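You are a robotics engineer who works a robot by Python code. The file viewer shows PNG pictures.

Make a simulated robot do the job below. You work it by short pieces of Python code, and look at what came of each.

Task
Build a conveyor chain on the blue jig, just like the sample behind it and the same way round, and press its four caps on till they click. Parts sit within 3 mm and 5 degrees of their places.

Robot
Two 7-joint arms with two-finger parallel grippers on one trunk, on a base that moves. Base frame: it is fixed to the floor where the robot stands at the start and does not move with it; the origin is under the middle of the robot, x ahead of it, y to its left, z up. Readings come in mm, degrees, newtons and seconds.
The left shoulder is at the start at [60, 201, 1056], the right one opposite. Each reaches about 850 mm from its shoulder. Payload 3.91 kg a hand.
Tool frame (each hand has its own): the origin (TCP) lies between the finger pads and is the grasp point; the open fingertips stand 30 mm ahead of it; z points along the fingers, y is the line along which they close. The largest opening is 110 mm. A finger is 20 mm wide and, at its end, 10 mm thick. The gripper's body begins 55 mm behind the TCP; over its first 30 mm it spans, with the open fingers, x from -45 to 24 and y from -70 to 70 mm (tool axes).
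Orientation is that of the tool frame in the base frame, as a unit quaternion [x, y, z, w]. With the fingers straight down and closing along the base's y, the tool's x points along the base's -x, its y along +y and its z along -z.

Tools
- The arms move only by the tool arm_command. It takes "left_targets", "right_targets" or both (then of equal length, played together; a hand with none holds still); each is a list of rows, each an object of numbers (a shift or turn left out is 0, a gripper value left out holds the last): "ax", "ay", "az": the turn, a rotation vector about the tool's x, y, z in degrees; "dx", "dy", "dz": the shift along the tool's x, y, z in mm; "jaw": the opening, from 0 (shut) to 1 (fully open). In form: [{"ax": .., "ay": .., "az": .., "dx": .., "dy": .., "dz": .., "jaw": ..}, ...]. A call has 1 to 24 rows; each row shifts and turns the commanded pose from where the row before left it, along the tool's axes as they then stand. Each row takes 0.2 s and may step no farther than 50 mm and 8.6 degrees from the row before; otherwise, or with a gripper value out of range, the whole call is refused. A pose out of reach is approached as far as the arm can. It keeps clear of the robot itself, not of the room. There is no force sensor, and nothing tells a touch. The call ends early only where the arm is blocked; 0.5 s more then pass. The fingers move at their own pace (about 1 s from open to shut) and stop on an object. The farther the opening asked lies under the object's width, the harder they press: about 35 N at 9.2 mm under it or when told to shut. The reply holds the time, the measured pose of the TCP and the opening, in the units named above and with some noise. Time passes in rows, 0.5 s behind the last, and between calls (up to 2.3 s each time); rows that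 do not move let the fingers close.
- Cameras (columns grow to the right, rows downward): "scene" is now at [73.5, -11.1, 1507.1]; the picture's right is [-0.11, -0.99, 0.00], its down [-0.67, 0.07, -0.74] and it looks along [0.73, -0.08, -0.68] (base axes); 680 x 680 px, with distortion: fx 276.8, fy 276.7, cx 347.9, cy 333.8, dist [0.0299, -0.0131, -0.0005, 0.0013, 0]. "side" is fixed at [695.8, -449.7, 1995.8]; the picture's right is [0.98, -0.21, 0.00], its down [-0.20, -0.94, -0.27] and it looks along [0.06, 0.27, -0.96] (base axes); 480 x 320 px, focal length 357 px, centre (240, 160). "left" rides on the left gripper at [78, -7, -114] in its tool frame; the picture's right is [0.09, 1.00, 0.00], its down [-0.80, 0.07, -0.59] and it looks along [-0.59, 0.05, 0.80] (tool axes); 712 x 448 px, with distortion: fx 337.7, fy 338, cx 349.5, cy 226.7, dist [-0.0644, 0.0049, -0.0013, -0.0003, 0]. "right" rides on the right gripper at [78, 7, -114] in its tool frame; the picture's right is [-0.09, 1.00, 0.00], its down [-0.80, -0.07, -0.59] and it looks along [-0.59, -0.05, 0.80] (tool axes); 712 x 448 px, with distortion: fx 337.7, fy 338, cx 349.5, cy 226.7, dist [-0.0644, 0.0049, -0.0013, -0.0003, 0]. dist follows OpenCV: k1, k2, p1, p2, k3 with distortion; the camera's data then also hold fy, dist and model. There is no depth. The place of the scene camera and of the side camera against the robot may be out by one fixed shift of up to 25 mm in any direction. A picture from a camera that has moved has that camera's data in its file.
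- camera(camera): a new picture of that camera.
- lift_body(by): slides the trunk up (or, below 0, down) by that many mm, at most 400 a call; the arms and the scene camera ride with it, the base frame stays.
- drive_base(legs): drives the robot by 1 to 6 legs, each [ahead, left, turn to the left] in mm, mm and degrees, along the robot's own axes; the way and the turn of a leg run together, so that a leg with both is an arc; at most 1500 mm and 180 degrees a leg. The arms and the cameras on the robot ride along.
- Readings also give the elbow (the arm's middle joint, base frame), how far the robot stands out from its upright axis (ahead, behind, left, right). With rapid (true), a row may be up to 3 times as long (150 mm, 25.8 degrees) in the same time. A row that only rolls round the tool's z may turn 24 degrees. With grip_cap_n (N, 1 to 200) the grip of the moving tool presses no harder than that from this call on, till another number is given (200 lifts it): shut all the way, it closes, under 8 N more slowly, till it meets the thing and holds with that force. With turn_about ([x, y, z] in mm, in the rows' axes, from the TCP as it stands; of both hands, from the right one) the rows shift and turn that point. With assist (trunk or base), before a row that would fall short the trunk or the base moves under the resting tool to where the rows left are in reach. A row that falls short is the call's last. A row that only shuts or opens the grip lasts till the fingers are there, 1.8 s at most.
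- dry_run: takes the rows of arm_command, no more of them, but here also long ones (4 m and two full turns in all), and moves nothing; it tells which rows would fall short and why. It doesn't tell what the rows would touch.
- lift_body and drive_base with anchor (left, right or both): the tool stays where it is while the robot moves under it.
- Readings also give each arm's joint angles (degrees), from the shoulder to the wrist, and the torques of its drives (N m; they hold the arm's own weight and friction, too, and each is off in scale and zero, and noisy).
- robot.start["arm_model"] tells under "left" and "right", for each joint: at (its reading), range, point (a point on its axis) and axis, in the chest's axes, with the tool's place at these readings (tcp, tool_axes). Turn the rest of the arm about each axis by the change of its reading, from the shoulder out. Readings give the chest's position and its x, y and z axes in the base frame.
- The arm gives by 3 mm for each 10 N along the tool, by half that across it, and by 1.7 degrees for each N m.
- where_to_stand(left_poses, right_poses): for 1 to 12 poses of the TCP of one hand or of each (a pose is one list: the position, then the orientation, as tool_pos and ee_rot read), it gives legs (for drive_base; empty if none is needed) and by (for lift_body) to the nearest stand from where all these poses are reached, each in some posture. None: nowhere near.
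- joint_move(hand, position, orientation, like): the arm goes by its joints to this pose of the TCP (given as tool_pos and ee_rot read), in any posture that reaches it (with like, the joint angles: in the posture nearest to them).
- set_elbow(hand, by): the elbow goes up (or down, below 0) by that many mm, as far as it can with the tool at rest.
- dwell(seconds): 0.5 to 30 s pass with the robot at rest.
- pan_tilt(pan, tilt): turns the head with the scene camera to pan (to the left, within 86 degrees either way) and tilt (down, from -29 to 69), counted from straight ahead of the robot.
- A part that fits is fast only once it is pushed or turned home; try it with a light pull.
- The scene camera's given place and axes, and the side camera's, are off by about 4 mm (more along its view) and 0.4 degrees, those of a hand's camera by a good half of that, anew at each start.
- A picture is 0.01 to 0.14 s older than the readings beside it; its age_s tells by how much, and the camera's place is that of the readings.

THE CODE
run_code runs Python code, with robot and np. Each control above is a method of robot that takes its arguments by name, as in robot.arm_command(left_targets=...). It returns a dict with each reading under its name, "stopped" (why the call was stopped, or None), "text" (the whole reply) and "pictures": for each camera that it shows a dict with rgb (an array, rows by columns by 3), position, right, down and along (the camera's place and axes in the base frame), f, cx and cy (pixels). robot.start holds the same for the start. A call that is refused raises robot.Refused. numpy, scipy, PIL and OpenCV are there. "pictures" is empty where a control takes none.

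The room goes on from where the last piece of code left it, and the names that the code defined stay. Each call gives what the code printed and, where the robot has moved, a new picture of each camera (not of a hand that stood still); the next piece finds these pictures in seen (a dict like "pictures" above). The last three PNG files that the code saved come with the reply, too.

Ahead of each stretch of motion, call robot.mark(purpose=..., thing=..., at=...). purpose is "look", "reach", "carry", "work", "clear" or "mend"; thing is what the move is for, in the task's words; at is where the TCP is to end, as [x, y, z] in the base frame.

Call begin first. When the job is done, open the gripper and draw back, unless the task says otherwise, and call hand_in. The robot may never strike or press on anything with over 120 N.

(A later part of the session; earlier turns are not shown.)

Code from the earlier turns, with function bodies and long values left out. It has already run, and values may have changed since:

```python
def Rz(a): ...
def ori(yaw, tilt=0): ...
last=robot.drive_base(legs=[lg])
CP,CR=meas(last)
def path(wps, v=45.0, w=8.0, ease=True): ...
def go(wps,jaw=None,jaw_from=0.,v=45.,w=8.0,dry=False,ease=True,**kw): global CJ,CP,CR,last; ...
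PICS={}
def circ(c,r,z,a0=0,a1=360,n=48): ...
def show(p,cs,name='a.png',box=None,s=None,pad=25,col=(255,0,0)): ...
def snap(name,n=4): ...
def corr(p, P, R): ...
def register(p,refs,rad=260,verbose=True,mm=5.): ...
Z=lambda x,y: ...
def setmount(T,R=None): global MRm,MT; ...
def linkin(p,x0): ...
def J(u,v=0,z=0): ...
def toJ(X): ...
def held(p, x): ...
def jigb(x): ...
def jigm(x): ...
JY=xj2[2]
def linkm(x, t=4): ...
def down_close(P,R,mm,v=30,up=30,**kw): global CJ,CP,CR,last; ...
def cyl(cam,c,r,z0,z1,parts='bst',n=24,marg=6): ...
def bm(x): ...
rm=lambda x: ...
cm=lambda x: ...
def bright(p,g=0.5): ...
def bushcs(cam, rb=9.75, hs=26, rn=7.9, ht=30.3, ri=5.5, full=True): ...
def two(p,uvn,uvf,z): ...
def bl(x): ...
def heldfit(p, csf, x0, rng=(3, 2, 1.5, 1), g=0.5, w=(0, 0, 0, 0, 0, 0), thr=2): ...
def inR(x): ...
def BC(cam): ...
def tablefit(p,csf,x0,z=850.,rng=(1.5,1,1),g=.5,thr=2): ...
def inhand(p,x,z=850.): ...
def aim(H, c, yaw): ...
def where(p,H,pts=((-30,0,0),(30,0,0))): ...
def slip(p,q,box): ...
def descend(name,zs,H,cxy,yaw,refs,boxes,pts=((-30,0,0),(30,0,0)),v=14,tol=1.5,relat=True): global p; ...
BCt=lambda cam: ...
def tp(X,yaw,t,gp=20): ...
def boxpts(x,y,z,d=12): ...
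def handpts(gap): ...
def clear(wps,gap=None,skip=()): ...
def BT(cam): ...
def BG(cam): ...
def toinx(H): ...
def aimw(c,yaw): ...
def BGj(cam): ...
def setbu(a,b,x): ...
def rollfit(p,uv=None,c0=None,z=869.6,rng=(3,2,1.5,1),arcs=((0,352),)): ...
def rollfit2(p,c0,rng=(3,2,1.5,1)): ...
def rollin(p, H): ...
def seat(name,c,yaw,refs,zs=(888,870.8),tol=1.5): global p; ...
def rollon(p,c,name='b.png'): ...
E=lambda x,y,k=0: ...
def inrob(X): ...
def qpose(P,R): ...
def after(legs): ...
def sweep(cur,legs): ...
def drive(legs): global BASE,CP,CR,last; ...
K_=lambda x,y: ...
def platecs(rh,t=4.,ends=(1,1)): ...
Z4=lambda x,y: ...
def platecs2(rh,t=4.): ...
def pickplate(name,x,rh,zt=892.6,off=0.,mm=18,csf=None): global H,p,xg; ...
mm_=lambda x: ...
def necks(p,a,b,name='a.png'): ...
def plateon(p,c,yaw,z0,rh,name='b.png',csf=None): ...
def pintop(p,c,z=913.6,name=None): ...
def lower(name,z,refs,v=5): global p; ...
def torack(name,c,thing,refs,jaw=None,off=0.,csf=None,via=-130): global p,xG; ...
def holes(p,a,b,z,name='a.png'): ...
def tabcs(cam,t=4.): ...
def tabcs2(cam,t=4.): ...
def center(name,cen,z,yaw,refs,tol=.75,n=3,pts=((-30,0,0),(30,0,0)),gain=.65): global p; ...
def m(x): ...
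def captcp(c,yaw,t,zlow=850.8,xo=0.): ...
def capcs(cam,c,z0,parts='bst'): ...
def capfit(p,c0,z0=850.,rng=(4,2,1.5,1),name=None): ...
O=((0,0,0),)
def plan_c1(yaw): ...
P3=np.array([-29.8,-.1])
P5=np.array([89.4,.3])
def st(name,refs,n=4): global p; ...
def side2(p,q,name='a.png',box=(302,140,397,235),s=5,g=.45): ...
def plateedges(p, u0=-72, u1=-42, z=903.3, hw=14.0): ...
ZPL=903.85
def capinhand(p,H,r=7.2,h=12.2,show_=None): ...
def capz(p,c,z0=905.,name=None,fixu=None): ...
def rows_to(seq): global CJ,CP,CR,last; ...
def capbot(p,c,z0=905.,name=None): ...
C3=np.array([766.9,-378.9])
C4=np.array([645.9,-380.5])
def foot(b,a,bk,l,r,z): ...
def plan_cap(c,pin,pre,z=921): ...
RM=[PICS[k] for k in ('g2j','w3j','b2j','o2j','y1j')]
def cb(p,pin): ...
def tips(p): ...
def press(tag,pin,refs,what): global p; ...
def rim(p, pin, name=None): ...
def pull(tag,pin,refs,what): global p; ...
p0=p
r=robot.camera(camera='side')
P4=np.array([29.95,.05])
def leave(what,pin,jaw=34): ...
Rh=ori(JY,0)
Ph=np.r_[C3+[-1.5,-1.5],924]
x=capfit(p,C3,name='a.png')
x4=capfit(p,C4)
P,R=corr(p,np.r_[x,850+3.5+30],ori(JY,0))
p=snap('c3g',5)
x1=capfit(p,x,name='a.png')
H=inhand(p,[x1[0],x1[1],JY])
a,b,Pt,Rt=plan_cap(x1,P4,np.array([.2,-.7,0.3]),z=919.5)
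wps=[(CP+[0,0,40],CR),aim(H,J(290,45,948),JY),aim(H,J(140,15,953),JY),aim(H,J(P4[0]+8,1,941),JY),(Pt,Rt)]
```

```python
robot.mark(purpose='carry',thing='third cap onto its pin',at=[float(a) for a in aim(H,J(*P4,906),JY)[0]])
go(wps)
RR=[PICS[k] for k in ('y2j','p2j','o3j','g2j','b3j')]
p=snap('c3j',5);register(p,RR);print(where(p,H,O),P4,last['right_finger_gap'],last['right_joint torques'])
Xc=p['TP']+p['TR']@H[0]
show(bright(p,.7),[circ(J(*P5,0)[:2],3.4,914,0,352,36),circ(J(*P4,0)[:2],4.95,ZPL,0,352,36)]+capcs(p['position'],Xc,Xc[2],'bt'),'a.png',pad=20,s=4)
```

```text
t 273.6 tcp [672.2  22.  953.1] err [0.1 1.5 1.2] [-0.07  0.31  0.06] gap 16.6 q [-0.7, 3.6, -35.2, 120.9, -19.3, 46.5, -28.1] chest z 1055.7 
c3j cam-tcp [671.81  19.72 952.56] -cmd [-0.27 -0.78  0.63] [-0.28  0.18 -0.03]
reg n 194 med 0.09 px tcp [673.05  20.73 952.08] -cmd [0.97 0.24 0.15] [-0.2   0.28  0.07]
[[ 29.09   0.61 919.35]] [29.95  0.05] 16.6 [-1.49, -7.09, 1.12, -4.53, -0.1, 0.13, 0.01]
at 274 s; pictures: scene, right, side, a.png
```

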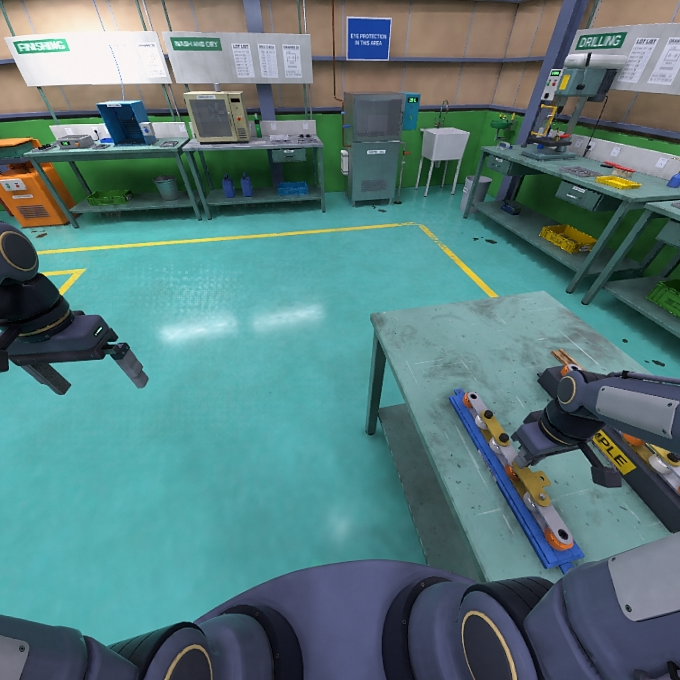

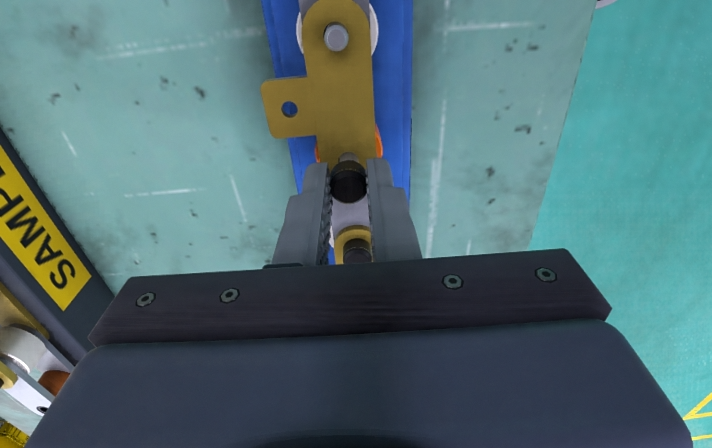

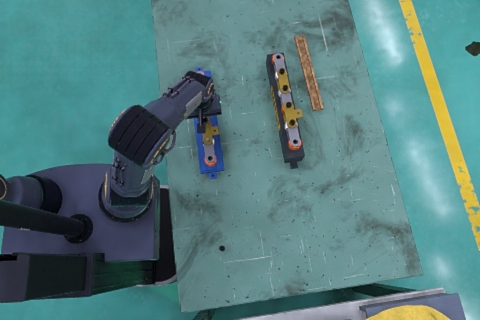

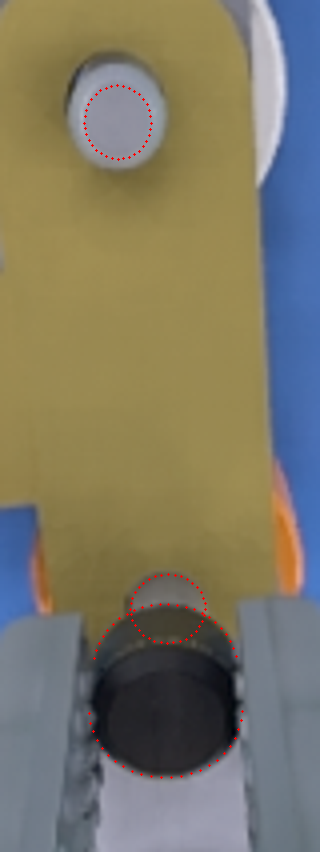

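```python
def seat(tag,pin,refs):
    w=where(p,H,O)[0];d=Rz(JY)@np.r_[.9*(np.array(pin)-w[:2]),0]
    go([(CP+d+[0,0,916.3-w[2]],CR),(CP+d+[0,0,905.9-w[2]],CR)],v=4);st(tag+'l',refs);print(cb(p,pin))
seat('c3',P4,RR)
show(bright(p,.8),[circ(J(*P5,0)[:2],3.4,914,0,352,36),circ(J(*P5,0)[:2],4.95,912.5,0,352,36)],'a.png',pad=8,s=10)
```

```text
t 274.8 tcp [669.6  21.  939.5] err [-1.9  1.2  1. ] [0.   0.07 0.06] gap 16.6 q [0.4, 5.4, -35.6, 122.0, -18.4, 43.2, -29.3] chest z 1055.7 
c3l cam-tcp [670.01  19.84 939.48] -cmd [-1.52  0.09  1.  ] [0.02 0.13 0.1 ]
held [[29.85, 0.16, 906.55]] cmd [ 30.04  -0.7  905.75] tcp-cmd [0.99 0.15 0.8 ] tq [-0.72, -5.92, 0.34, -2.82, -0.11, 0.79, -0.04] gap 16.6
[  0.02 907.04]
at 275 s; pictures: scene, right, side, a.png
```

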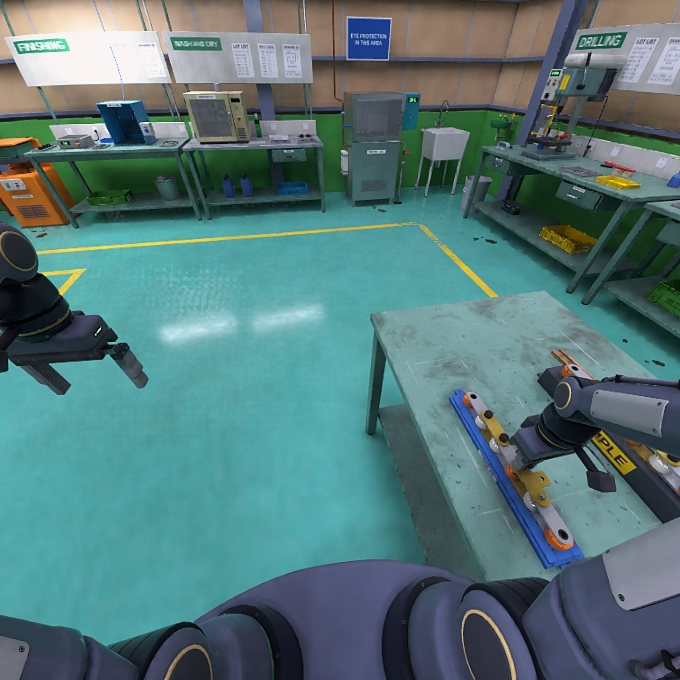

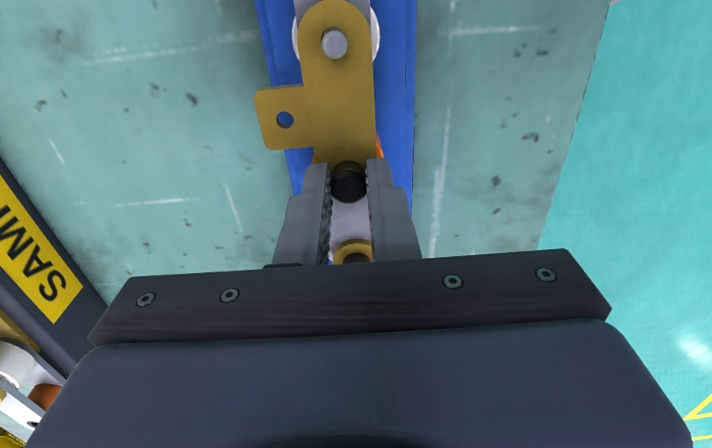

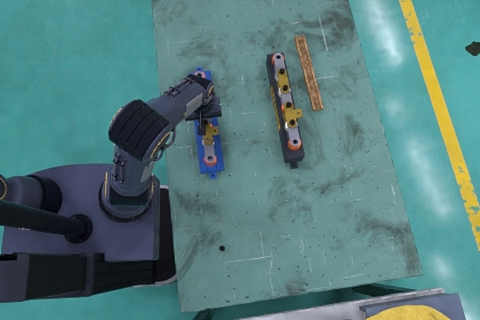

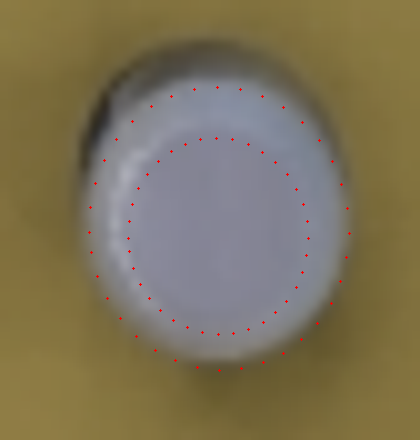

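```python
P5=np.array([89.65,.3])
press('c3',P4,RR,'third cap')
```

```text
t 276.8 tcp [669.8  19.  952.1] err [-1.8 -0.3  1.4] [0.   0.07 0.06] gap 0.1 q [-0.6, 3.3, -35.1, 121.5, -19.7, 46.1, -27.9] chest z 1055.7 
c3y cam-tcp [670.78  18.88 951.9 ] -cmd [-0.85 -0.45  1.19] [-0.11  0.17  0.07]
tips [ 30.63  -0.73 921.01] cap [ -0.06 906.81] [-1.31, -5.81, 1.16, -4.87, -0.02, 0.04, -0.01]
t 278.2 tcp [669.8  19.2 947.9] err [-1.8 -0.1 16.5] [ 0.32 -0.26 -0.1 ] gap 0.1 q [0.0, 4.5, -35.4, 121.6, -19.1, 44.4, -28.6] chest z 1056.3 
c3z cam-tcp [670.37  18.22 948.5 ] -cmd [-1.27 -1.11 17.06] [ 0.28 -0.23 -0.06]
tips [ 30.76   0.22 917.05] cap [  0.15 905.51] [0.29, 7.05, -0.1, 4.06, 0.49, -1.28, -0.03]
at 278 s; pictures: scene, right, side, a.png
```

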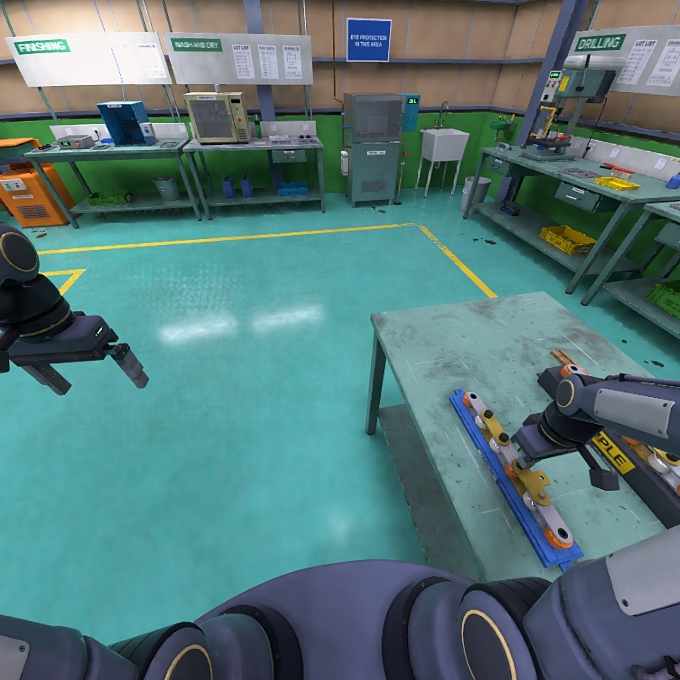

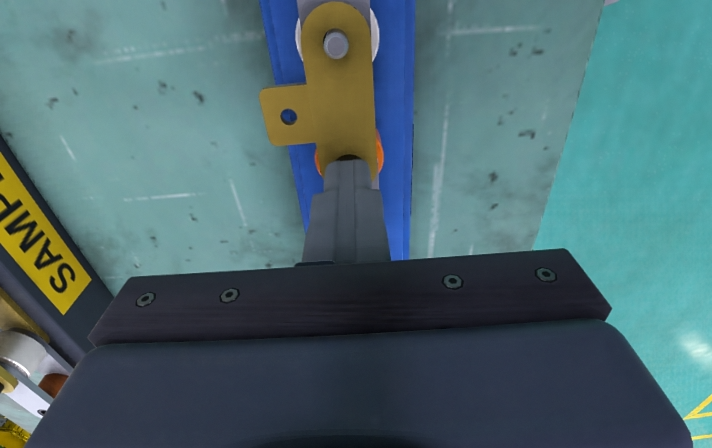

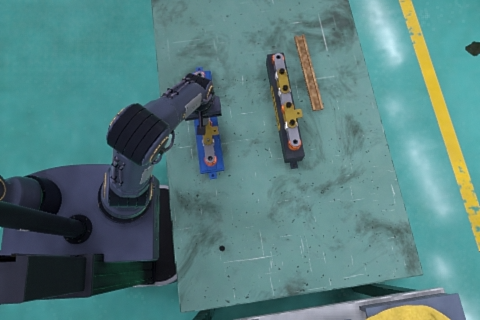

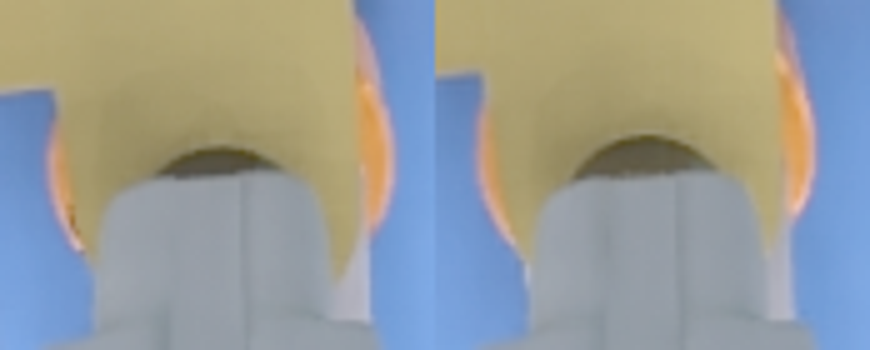

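```python
pull('c3',P4,RR,'third cap')
```

```text
t 281.0 tcp [670.2  19.1 936.4] err [-1.4 -0.2 -0. ] [-0.32  0.08  0.06] gap 16.7 q [0.7, 5.9, -35.4, 122.3, -18.6, 42.8, -29.0] chest z 1055.6 
c3p0 cam-tcp [670.17  17.71 936.96] -cmd [-1.47 -1.62  0.52] [-0.3   0.11  0.03]
tips [ 30.86  -0.32 906.4 ] 16.7 [-1.91, -7.08, 1.49, -5.32, 0.09, -0.32, 0.0]
t 281.7 tcp [670.5  19.7 940.1] err [-1.1  0.4  0.5] [-0.16  0.07  0.06] gap 16.7 q [0.4, 5.2, -35.3, 122.1, -18.9, 43.6, -28.6] chest z 1055.8 
c3p1 cam-tcp [670.01  17.47 940.95] -cmd [-1.63 -1.86  1.31] [-0.3   0.12 -0.1 ]
tips [ 31.03  -0.55 910.18] rise [ 0.18 -0.23  3.78] [-1.84, -7.17, 1.27, -5.01, -0.06, 0.15, 0.03]
plate [-0.034  0.395 14.757  0.029] [-58.504   9.67  -43.664   9.402]
at 282 s; pictures: scene, right, side, a.png
```

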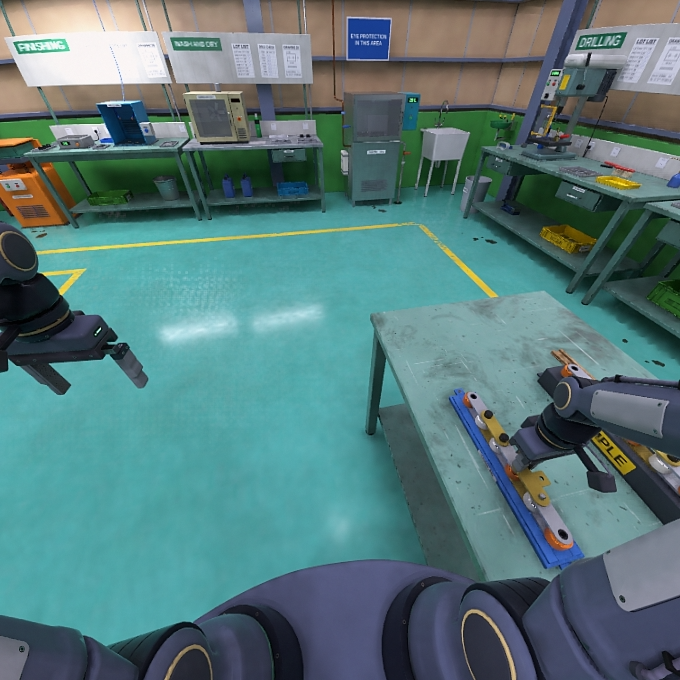

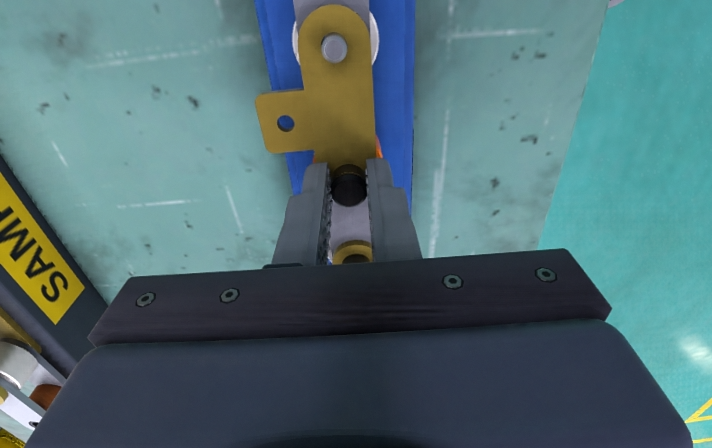

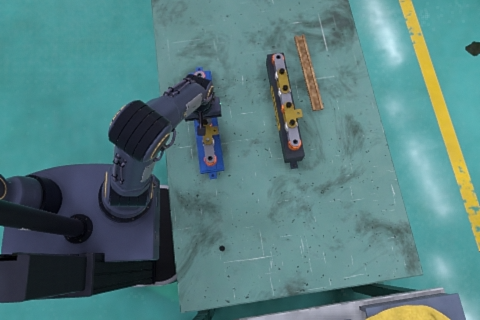

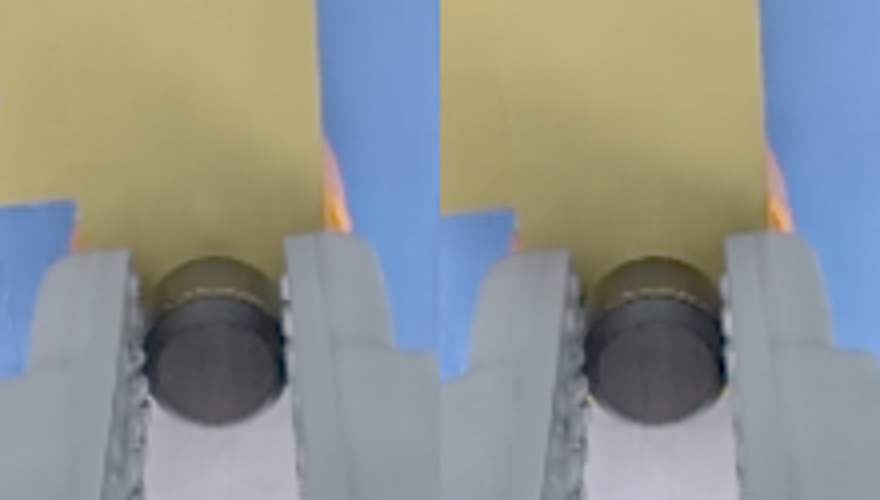

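```python
def regrasped(q,pin,z0=904.8):
    xx=capfit(bright(q,.55),J(*pin,0)[:2],z0=z0,rng=(2.5,1.5,1));print('cap at',toJ([*xx,z0]).round(2))
    return inhand(q,[xx[0],xx[1],JY],z=z0)
H=regrasped(PICS['c3p0'],P4);print(H[0],where(p,H,O))
robot.mark(purpose='mend',thing='third cap: lift it clear and set it on again',at=[float(a) for a in aim(H,J(*P4,906),JY)[0]])
w=where(p,H,O)[0]
go([(CP+[0,0,919.5-w[2]],CR)],v=7)
st('c3r',RR)
Xc=p['TP']+p['TR']@H[0]
show(bright(p,.7),[circ(J(*P5,0)[:2],3.4,914,0,352,36),circ(J(*P4,0)[:2],4.95,ZPL,0,352,36)]+capcs(p['position'],Xc,Xc[2],'bt'),'a.png',pad=20,s=4)
```

```text
fit [671.84  19.91] n 52/72 med|e| 0.31 px
cap at [ 29.67  -0.46 904.8 ]
[-1.19672869  0.12723308 31.59601437] [[ 29.84  -0.69 908.58]]
t 282.4 tcp [670.8  19.5 950.4] err [-0.8  0.2 -0.2] [-0.32  0.08  0.14] gap 16.7 q [-0.4, 3.6, -34.9, 121.4, -19.8, 46.1, -27.6] chest z 1055.7 
c3r cam-tcp [670.17  18.49 951.8 ] -cmd [-1.47 -0.84  1.24] [-0.35  0.01  0.02]
held [[28.89, -0.51, 918.79]] cmd [ 28.94  -0.95 918.97] tcp-cmd [ 0.5   0.2  -0.18] tq [-1.79, -7.08, 1.44, -5.05, -0.11, 0.09, 0.02] gap 16.7
at 282 s; pictures: scene, right, side, a.png
```

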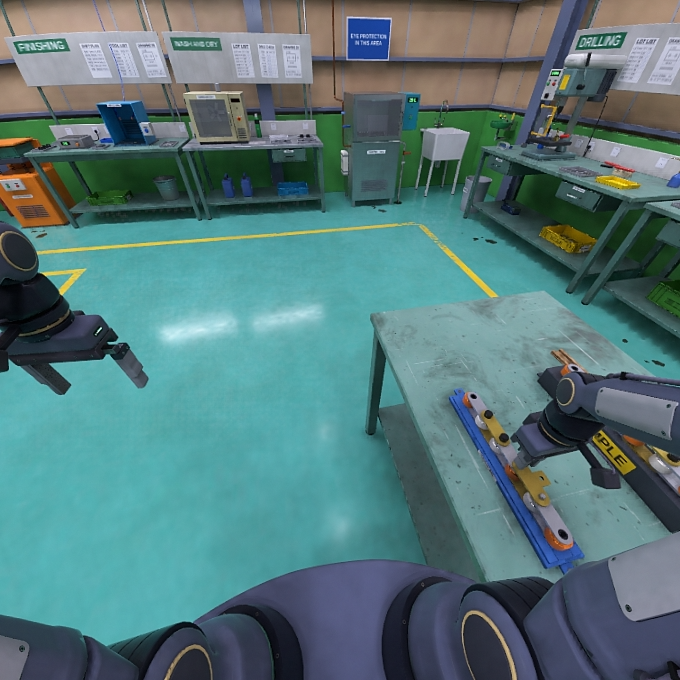

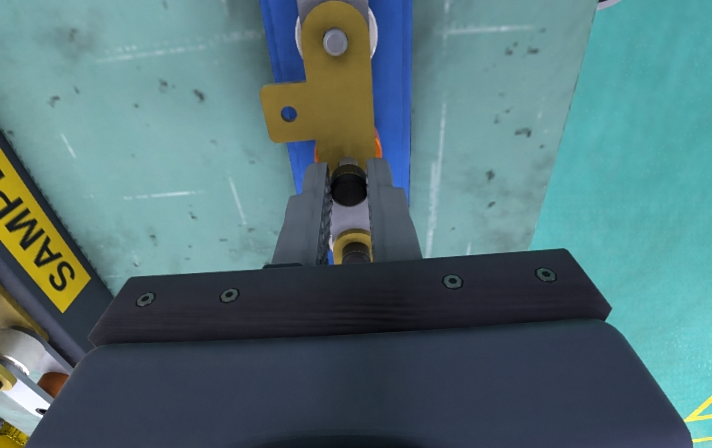

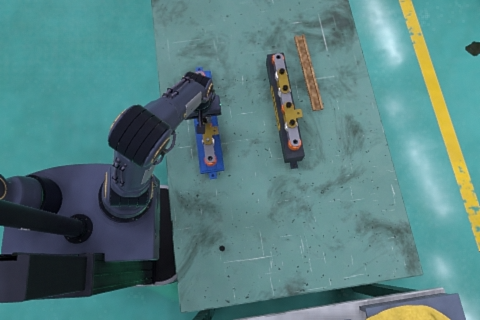

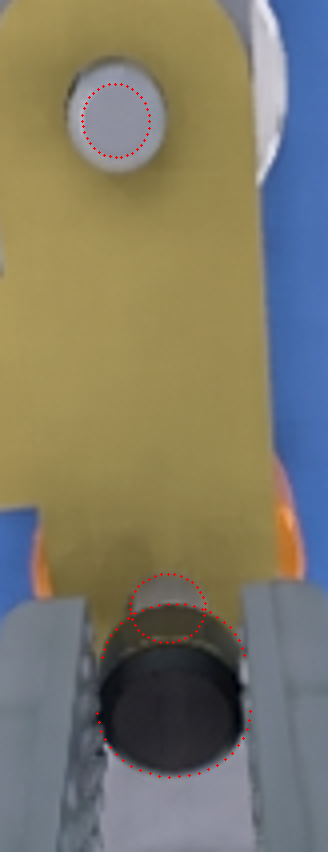

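```python
P4=np.array([29.7,-.1])
seat('c3s',P4,RR)
OV=18.
def press(tag,pin,refs,what):
    global p
    t=tips(p);c=CP.copy();d=Rz(JY)@np.r_[np.clip(np.array(pin)-t[:2],-1.2,1.2),0];up=c+d+[0,0,922-t[2]]
    robot.mark(purpose='reach',thing='top of the %s, with shut fingers'%what,at=[float(a) for a in J(*pin,952)])
    rows_to([(c,CR,24),(c*.4+up*.6,CR,None),(up,CR,None),(up,CR,None),(up,CR,0)])
    p0=p;p=snap(tag+'y',5);register(p,[p0]+refs,verbose=False);t=tips(p);print('tips',t.round(2),'cap',cb(p,pin),last['right_joint torques'])
    robot.mark(purpose='work',thing='press the %s till it clicks'%what,at=[float(a) for a in J(*pin,947)])
    go([(CP+[0,0,917.05-OV-t[2]],CR)],v=4)
    p0=p;p=snap(tag+'z',5);register(p,[p0]+refs,verbose=False);print('tips',tips(p).round(2),'cap',cb(p,pin),last['right_joint torques'])
    side2(p,p0,box=(305,125,392,195),s=5)
def pull(tag,pin,refs,what):
    global p
    robot.mark(purpose='reach',thing='%s, for a light pull'%what,at=[float(a) for a in J(*pin,937)])
    c=CP.copy();up=c+[0,0,OV+2.5];dn=c+[0,0,OV-9.8]
    rows_to([(c+[0,0,11],CR,None),(up,CR,None),(up,CR,26),(up*.45+dn*.55,CR,None),(dn,CR,None),(dn,CR,None),(dn,CR,6)])
    p0=p;p=snap(tag+'p0',6);register(p,[p0]+refs,verbose=False);t0=tips(p);print('tips',t0.round(2),last['right_finger_gap'],last['right_joint torques'])
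    robot.mark(purpose='work',thing='light pull on the %s'%what,at=[float(a) for a in p['TP']+[0,0,3]])
    go([(CP+[0,0,3.2],CR)],v=3.5)
    p0=p;p=snap(tag+'p1',6);register(p,[p0]+refs,verbose=False);print('tips',tips(p).round(2),'rise',(tips(p)-t0).round(2),last['right_joint torques'])
    side2(p,p0,box=(295,100,405,225),s=4)
if where(p,H,O)[0][2]<908: press('c3s',P4,RR,'third cap')
```

```text
t 283.6 tcp [669.7  18.8 938.5] err [-2.3  0.2  0.8] [-0.32  0.08  0.06] gap 16.7 q [0.7, 5.6, -35.3, 122.1, -18.7, 43.2, -28.8] chest z 1055.7 
c3sl cam-tcp [670.64  18.27 938.81] -cmd [-1.32 -0.31  1.14] [-0.27  0.05  0.06]
held [[29.68, -0.21, 906.52]] cmd [ 29.67  -0.59 906.08] tcp-cmd [0.44 0.17 0.45] tq [-1.23, -7.22, 1.0, -4.59, -0.05, -0.06, 0.02] gap 16.7
[ -0.01 906.76]
t 285.5 tcp [670.4  20.4 952.4] err [-1.6  0.6  0.9] [-0.24  0.16  0.14] gap 0.0 q [-0.5, 3.5, -34.6, 121.3, -20.0, 46.5, -27.3] chest z 1055.7 
c3sy cam-tcp [670.57  18.51 952.67] -cmd [-1.43 -1.25  1.12] [-0.45  0.01  0.09]
tips [ 29.84  -0.73 921.64] cap [ -0.09 905.98] [-1.21, -6.19, 1.22, -4.81, -0.01, 0.04, 0.0]
t 287.1 tcp [671.   19.5 947.2] err [-1.  -0.3 18.2] [ 0.07 -0.34 -0.02] gap 0.0 q [0.4, 4.8, -35.0, 121.3, -19.0, 44.6, -28.5] chest z 1057.2 
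c3sz cam-tcp [671.94  19.29 947.41] -cmd [-0.06 -0.47 18.45] [ 0.06 -0.23 -0.12]
tips [ 29.91   0.22 917.01] cap [ -0.14 905.26] [1.24, 8.4, -0.86, 4.49, 0.12, -1.58, -0.03]
at 287 s; pictures: scene, right, side, a.png
```

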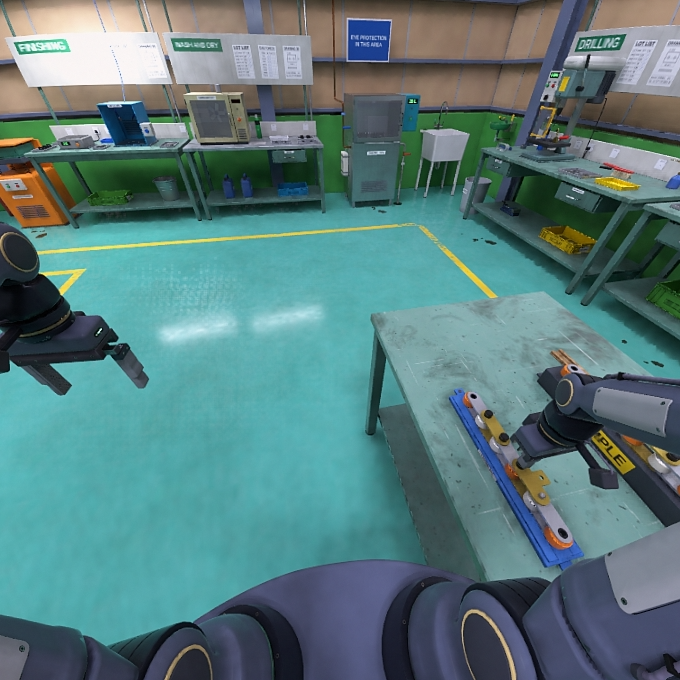

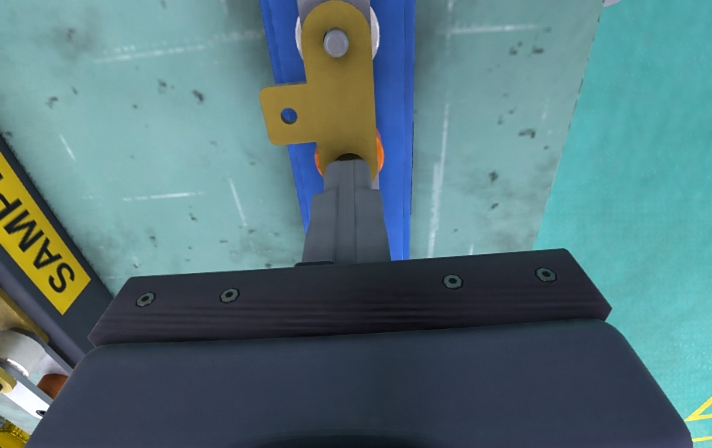

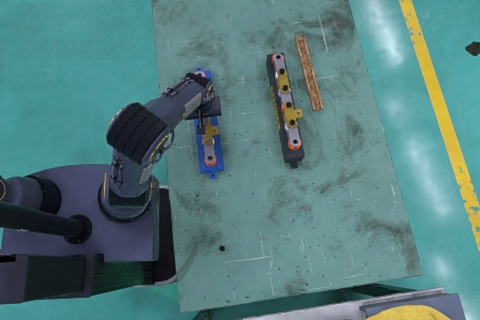

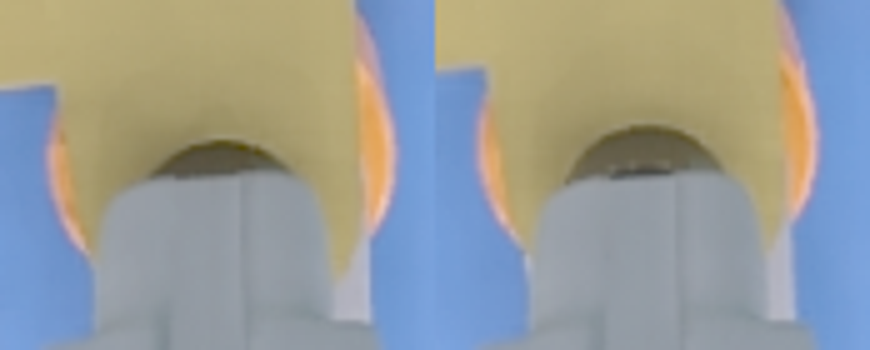

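```python
pull('c3s',P4,RR,'third cap')
```

```text
t 289.6 tcp [670.4  21.6 937.9] err [-1.6  1.8  0.7] [-0.49  0.08 -0.1 ] gap 17.0 q [0.9, 5.8, -34.9, 122.0, -18.7, 43.3, -28.6] chest z 1056.2 
c3sp0 cam-tcp [669.83  19.09 938.25] -cmd [-2.17 -0.66  1.09] [-0.46  0.06  0.06]
tips [ 29.78  -0.3  907.99] 17.0 [-1.34, -7.1, 0.9, -4.96, -0.01, -0.05, -0.01]
t 290.0 tcp [670.5  21.5 938.1] err [-1.5  1.7 -2.3] [-0.49  0.08 -0.1 ] gap 17.0 q [0.8, 5.7, -34.9, 122.0, -18.8, 43.4, -28.5] chest z 1056.0 
c3sp1 cam-tcp [669.77  18.9  938.55] -cmd [-2.23 -0.85 -1.8 ] [-0.45  0.09  0.05]
tips [ 29.96  -0.25 908.35] rise [0.18 0.05 0.37] [-2.09, -9.66, 1.55, -5.77, -0.11, 0.18, 0.04]
at 290 s; pictures: scene, right, left, side, a.png
```

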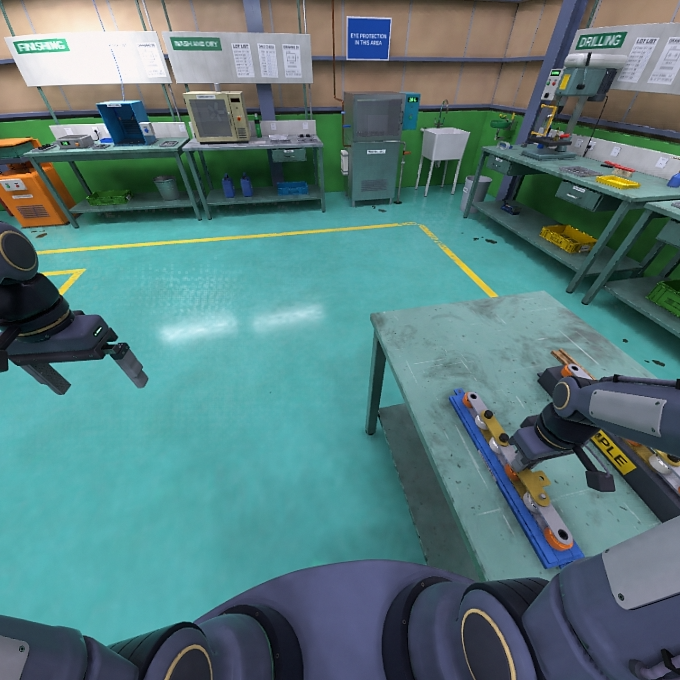

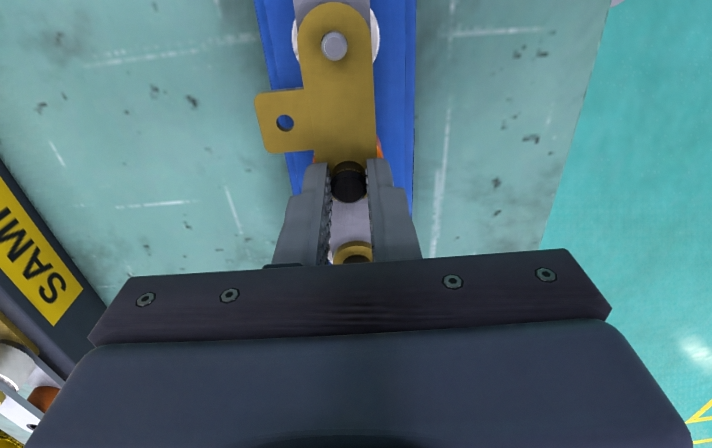

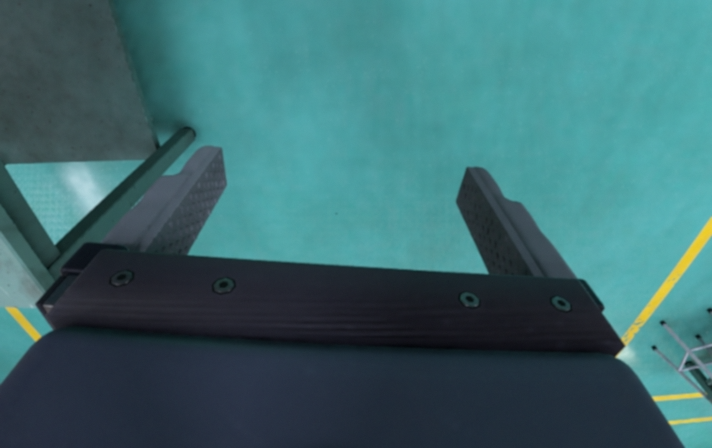

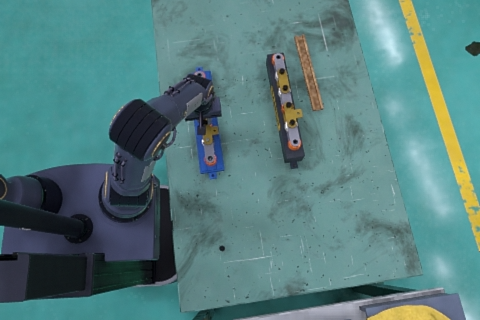

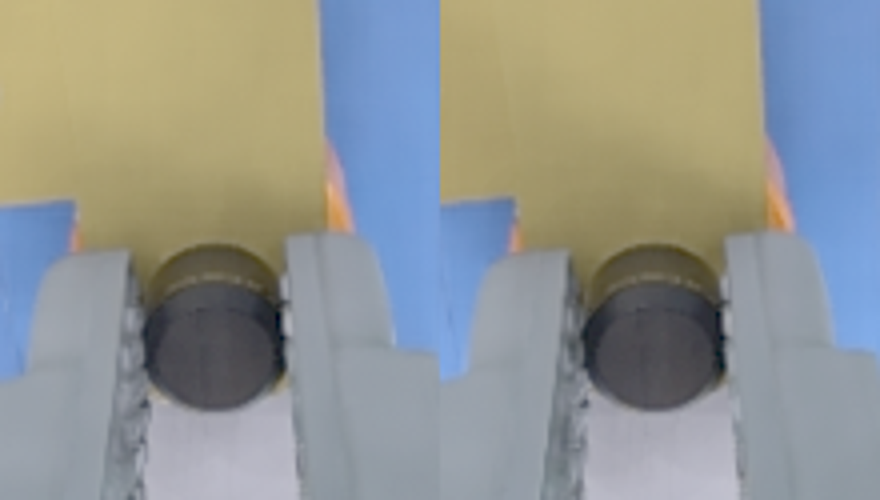

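```python
leave('third cap',P4)
C4=x4
robot.mark(purpose='reach',thing='fourth cap',at=[float(C4[0]),float(C4[1]),882.])
Rh=ori(JY,0);Ph=np.r_[C4+[-.3,-.8],922]
wps=[(CP+[0,0,32],Rh),(J(140,0,987),Rh),(J(310,0,972),Rh),(Ph,Rh)]
clear(wps,gap=34);go(wps,dry=True)
go(wps)
p=snap('c4h',5);register(p,[PICS[k] for k in('p2h','p2g','c3h','mv3')],mm=10.)
x=capfit(p,C4,name='a.png');print(x)
```

```text
t 290.7 tcp [670.5  21.7 937.5] err [-1.5  1.9  0.3] [-0.32  0.08 -0.1 ] gap 33.7 q [1.0, 5.9, -34.9, 122.0, -18.6, 43.2, -28.7] chest z 1056.2 
{'fing-chain': 16, 'fing-pin-30': 45, 'fing-pin30': 11, 'fing-pin90': 39, 'fing-table': 42}
12 rows every row is in reach
t 294.1 tcp [ 643.8 -379.3  923.7] err [-0.9  1.1  1.7] [-0.4   0.09  0.24] gap 33.7 q [19.1, -60.9, -70.5, 126.3, -63.7, 68.5, -72.7] chest z 1055.9 
c4h cam-tcp [ 643.86 -379.58  924.4 ] -cmd [-0.88  0.83  2.4 ] [-0.37  0.    0.19]
reg n 193 med 0.17 px tcp [ 643.56 -378.29  924.58] -cmd [-1.18  2.11  2.58] [-0.4  -0.03  0.18]
fit [ 645.4  -379.61] n 72/72 med|e| 0.09 px
[ 645.40320445 -379.61322397]
at 294 s; pictures: scene, right, side, a.png
```

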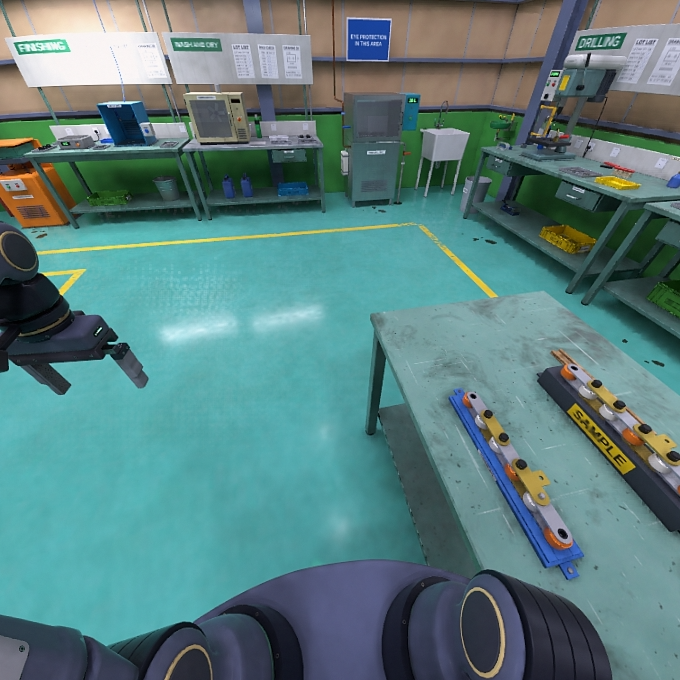

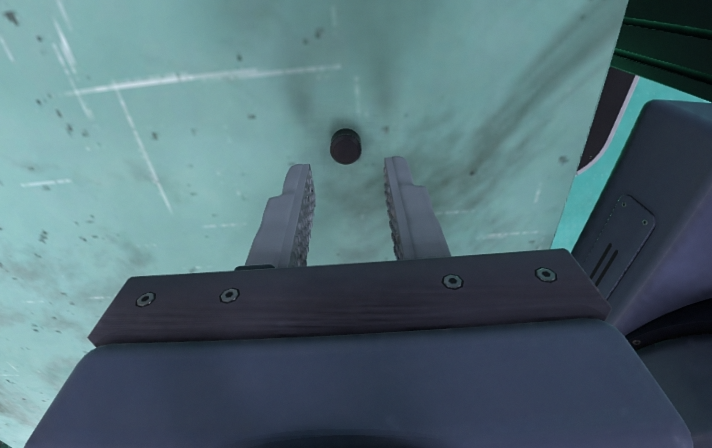

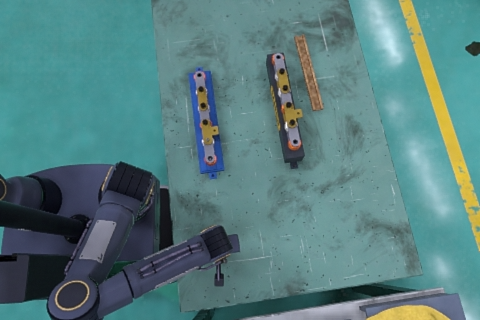

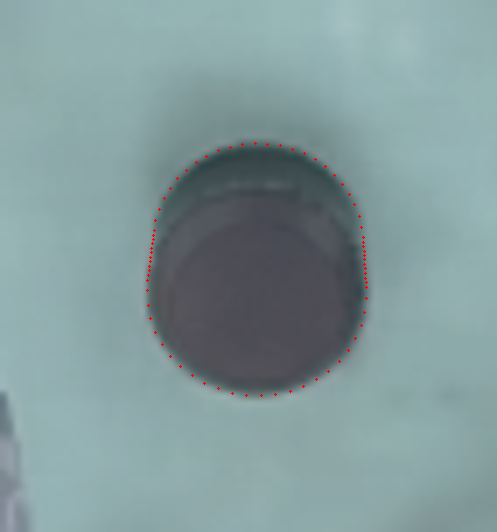

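```python
P,R=corr(p,np.r_[x,850+3.2+30],ori(JY,0));P[0]-=.7
down_close(P,R,6,up=20)
p=snap('c4g',5);register(p,[PICS['c4h']])
x1=capfit(p,x,name='a.png');print(x1,last['right_finger_gap'],last['right_elbow'])
H=inhand(p,[x1[0],x1[1],JY]);print(H[0])
P5=np.array([89.6,.25])
a,b,Pt,Rt=plan_cap(x1,P5,np.array([.8,.3,0.2]),z=919.5)
wps=[(CP+[0,0,40],CR),aim(H,J(310,0,946),JY),aim(H,J(190,0,950),JY),aim(H,J(P5[0]+8,0,940),JY),(Pt,Rt)]
clear(wps,gap=17);go(wps,dry=True);print([toJ(P+R@H[0]).round().tolist() for P,R in path(wps)[0]])
```

```text
t 295.8 tcp [ 645.5 -381.3  883.3] err [-0.4  0.4  2.7] [-0.07  0.29 -0.15] gap 16.7 q [14.0, -63.1, -79.0, 126.8, -70.4, 64.3, -69.5] chest z 1055.9 
c4g cam-tcp [ 643.59 -380.76  884.37] -cmd [-2.29  0.96  3.75] [-0.06  0.44 -0.19]
reg n 69 med 0.14 px tcp [ 645.02 -380.5   883.85] -cmd [-0.86  1.22  3.23] [-0.17  0.29 -0.21]
fit [ 644.96 -379.57] n 60/72 med|e| 0.26 px
[ 644.9574235 -379.5710913] 16.7 [377.0, -465.0, 1224.4]
[-0.79893021 -0.06861206 33.85741863]
{'fing-chain': 25, 'fing-pin90': 8, 'fing-table': 7}
11 rows every row is in reach
[[431.0, -2.0, 870.0], [418.0, -2.0, 908.0], [382.0, -1.0, 928.0], [342.0, -0.0, 941.0], [300.0, 0.0, 947.0], [258.0, 0.0, 949.0], [216.0, 0.0, 950.0], [173.0, 0.0, 950.0], [131.0, 0.0, 947.0], [94.0, -0.0, 934.0], [90.0, -1.0, 919.0]]
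at 296 s; pictures: scene, right, side, a.png
```

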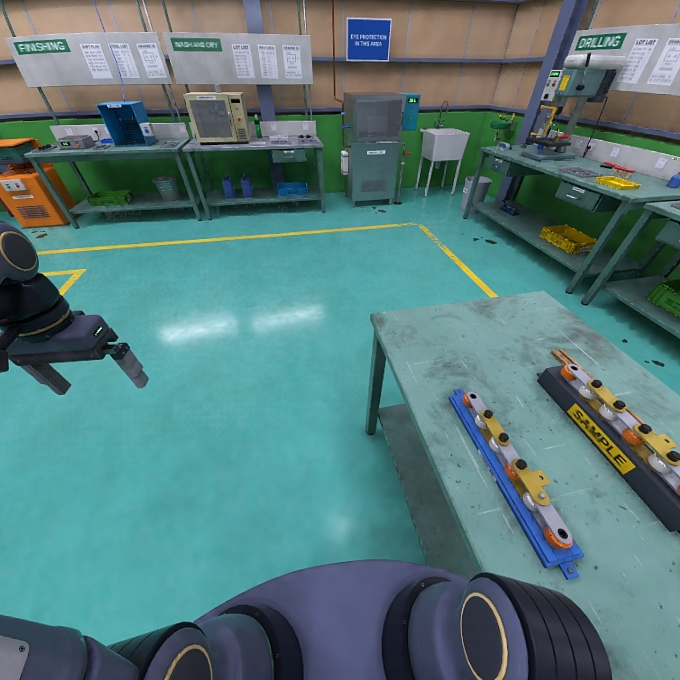

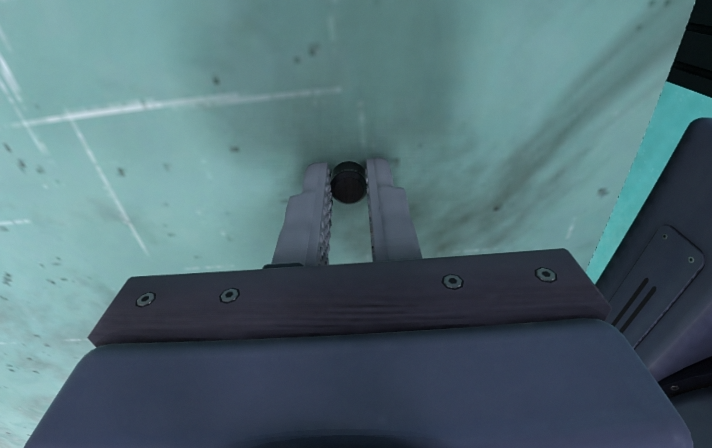

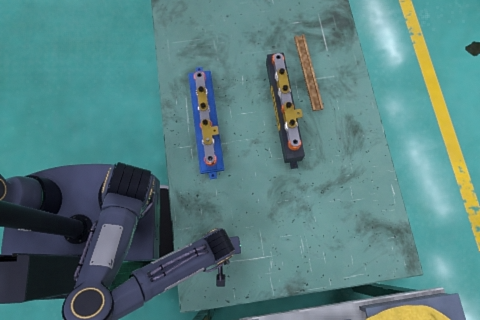

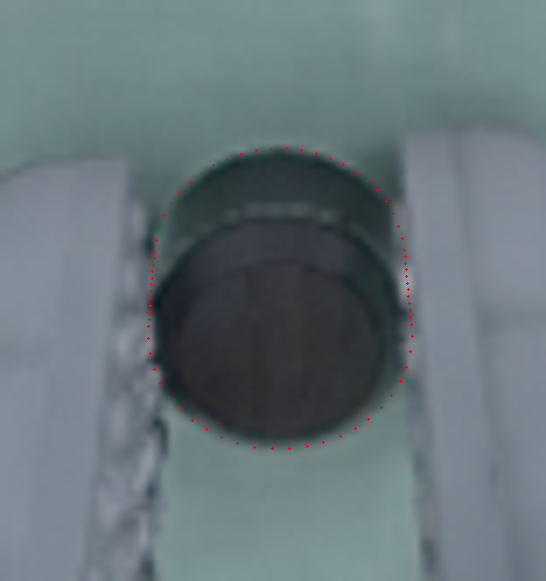

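```python
robot.mark(purpose='carry',thing='fourth cap onto its pin',at=[float(a) for a in aim(H,J(*P5,906),JY)[0]])
go(wps)
R5=[PICS[k] for k in ('y2j','p2j','o3j','c3j','mv3')]
p=snap('c4j',5);register(p,R5);print(where(p,H,O),P5,last['right_finger_gap'],last['right_joint torques'])
Xc=p['TP']+p['TR']@H[0]
show(bright(p,.7),[circ(J(*P5,0)[:2],4.95,ZPL,0,352,36)]+capcs(p['position'],Xc,Xc[2],'bt'),'a.png',pad=20,s=7)
```

```text
t 298.9 tcp [667.8 -38.5 953.3] err [-0.4  2.7  0.1] [-0.38  0.18  0.06] gap 16.6 q [-0.1, -6.6, -39.4, 128.1, -26.6, 47.3, -28.4] chest z 1056.6 
c4j cam-tcp [667.01 -39.93 954.86] -cmd [-1.17  1.26  1.7 ] [-0.28  0.09  0.02]
reg n 178 med 0.08 px tcp [668.73 -38.95 953.58] -cmd [0.55 2.23 0.42] [-0.37  0.21  0.1 ]
[[ 87.91  -0.23 919.72]] [89.6   0.25] 16.6 [-0.67, -2.99, 1.26, -4.73, -0.04, 0.06, -0.01]
at 299 s; pictures: scene, right, side, a.png
```

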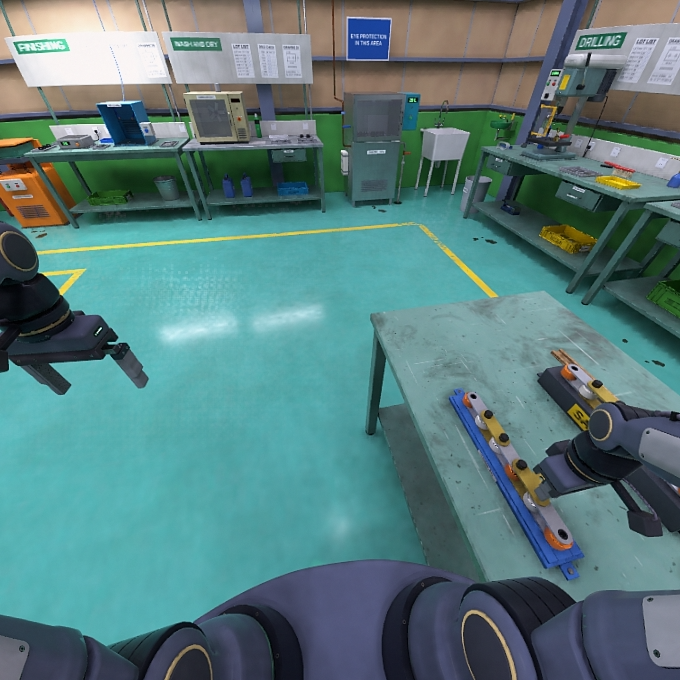

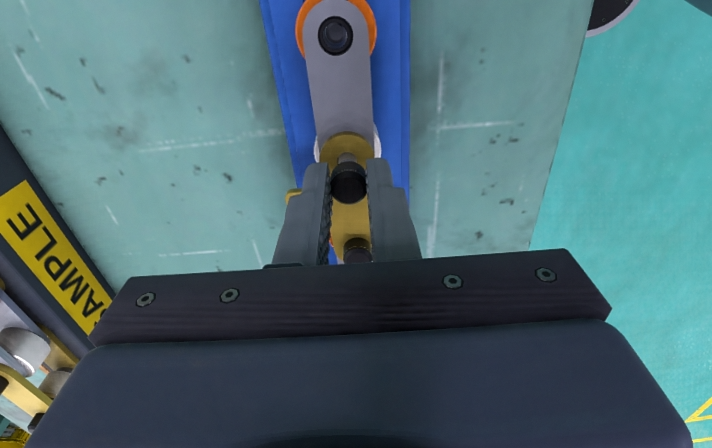

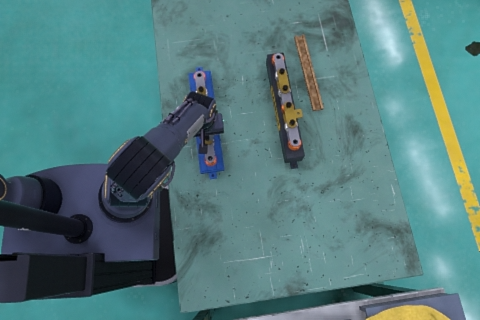

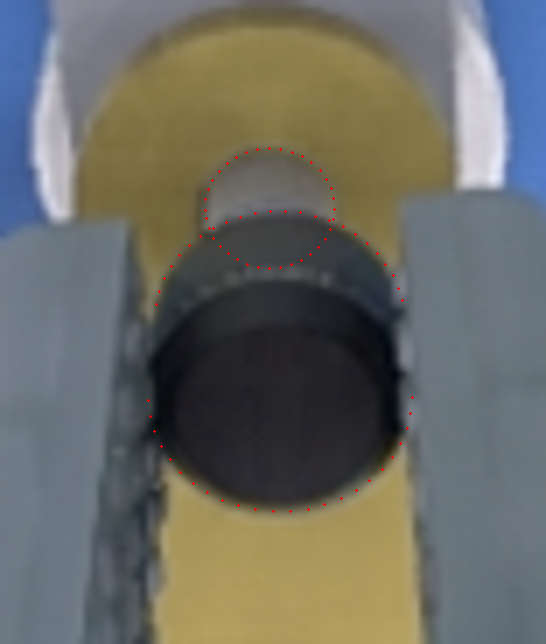

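```python
seat('c4',P5,R5)
```

```text
t 300.2 tcp [667.  -40.8 940.1] err [-1.5  1.9  0.8] [-0.14  0.09  0.06] gap 16.6 q [0.6, -4.3, -41.1, 129.2, -25.6, 43.3, -30.2] chest z 1056.6 
c4l cam-tcp [667.99 -41.72 940.97] -cmd [-0.53  1.01  1.63] [-0.12  0.13 -0.03]
held [[89.39, 0.14, 906.41]] cmd [ 91.47  -0.1  905.48] tcp-cmd [0.44 2.17 0.93] tq [0.07, -2.75, 0.8, -3.35, -0.17, 0.66, -0.01] gap 16.6
[  0.16 907.06]
at 300 s; pictures: scene, right, side
```

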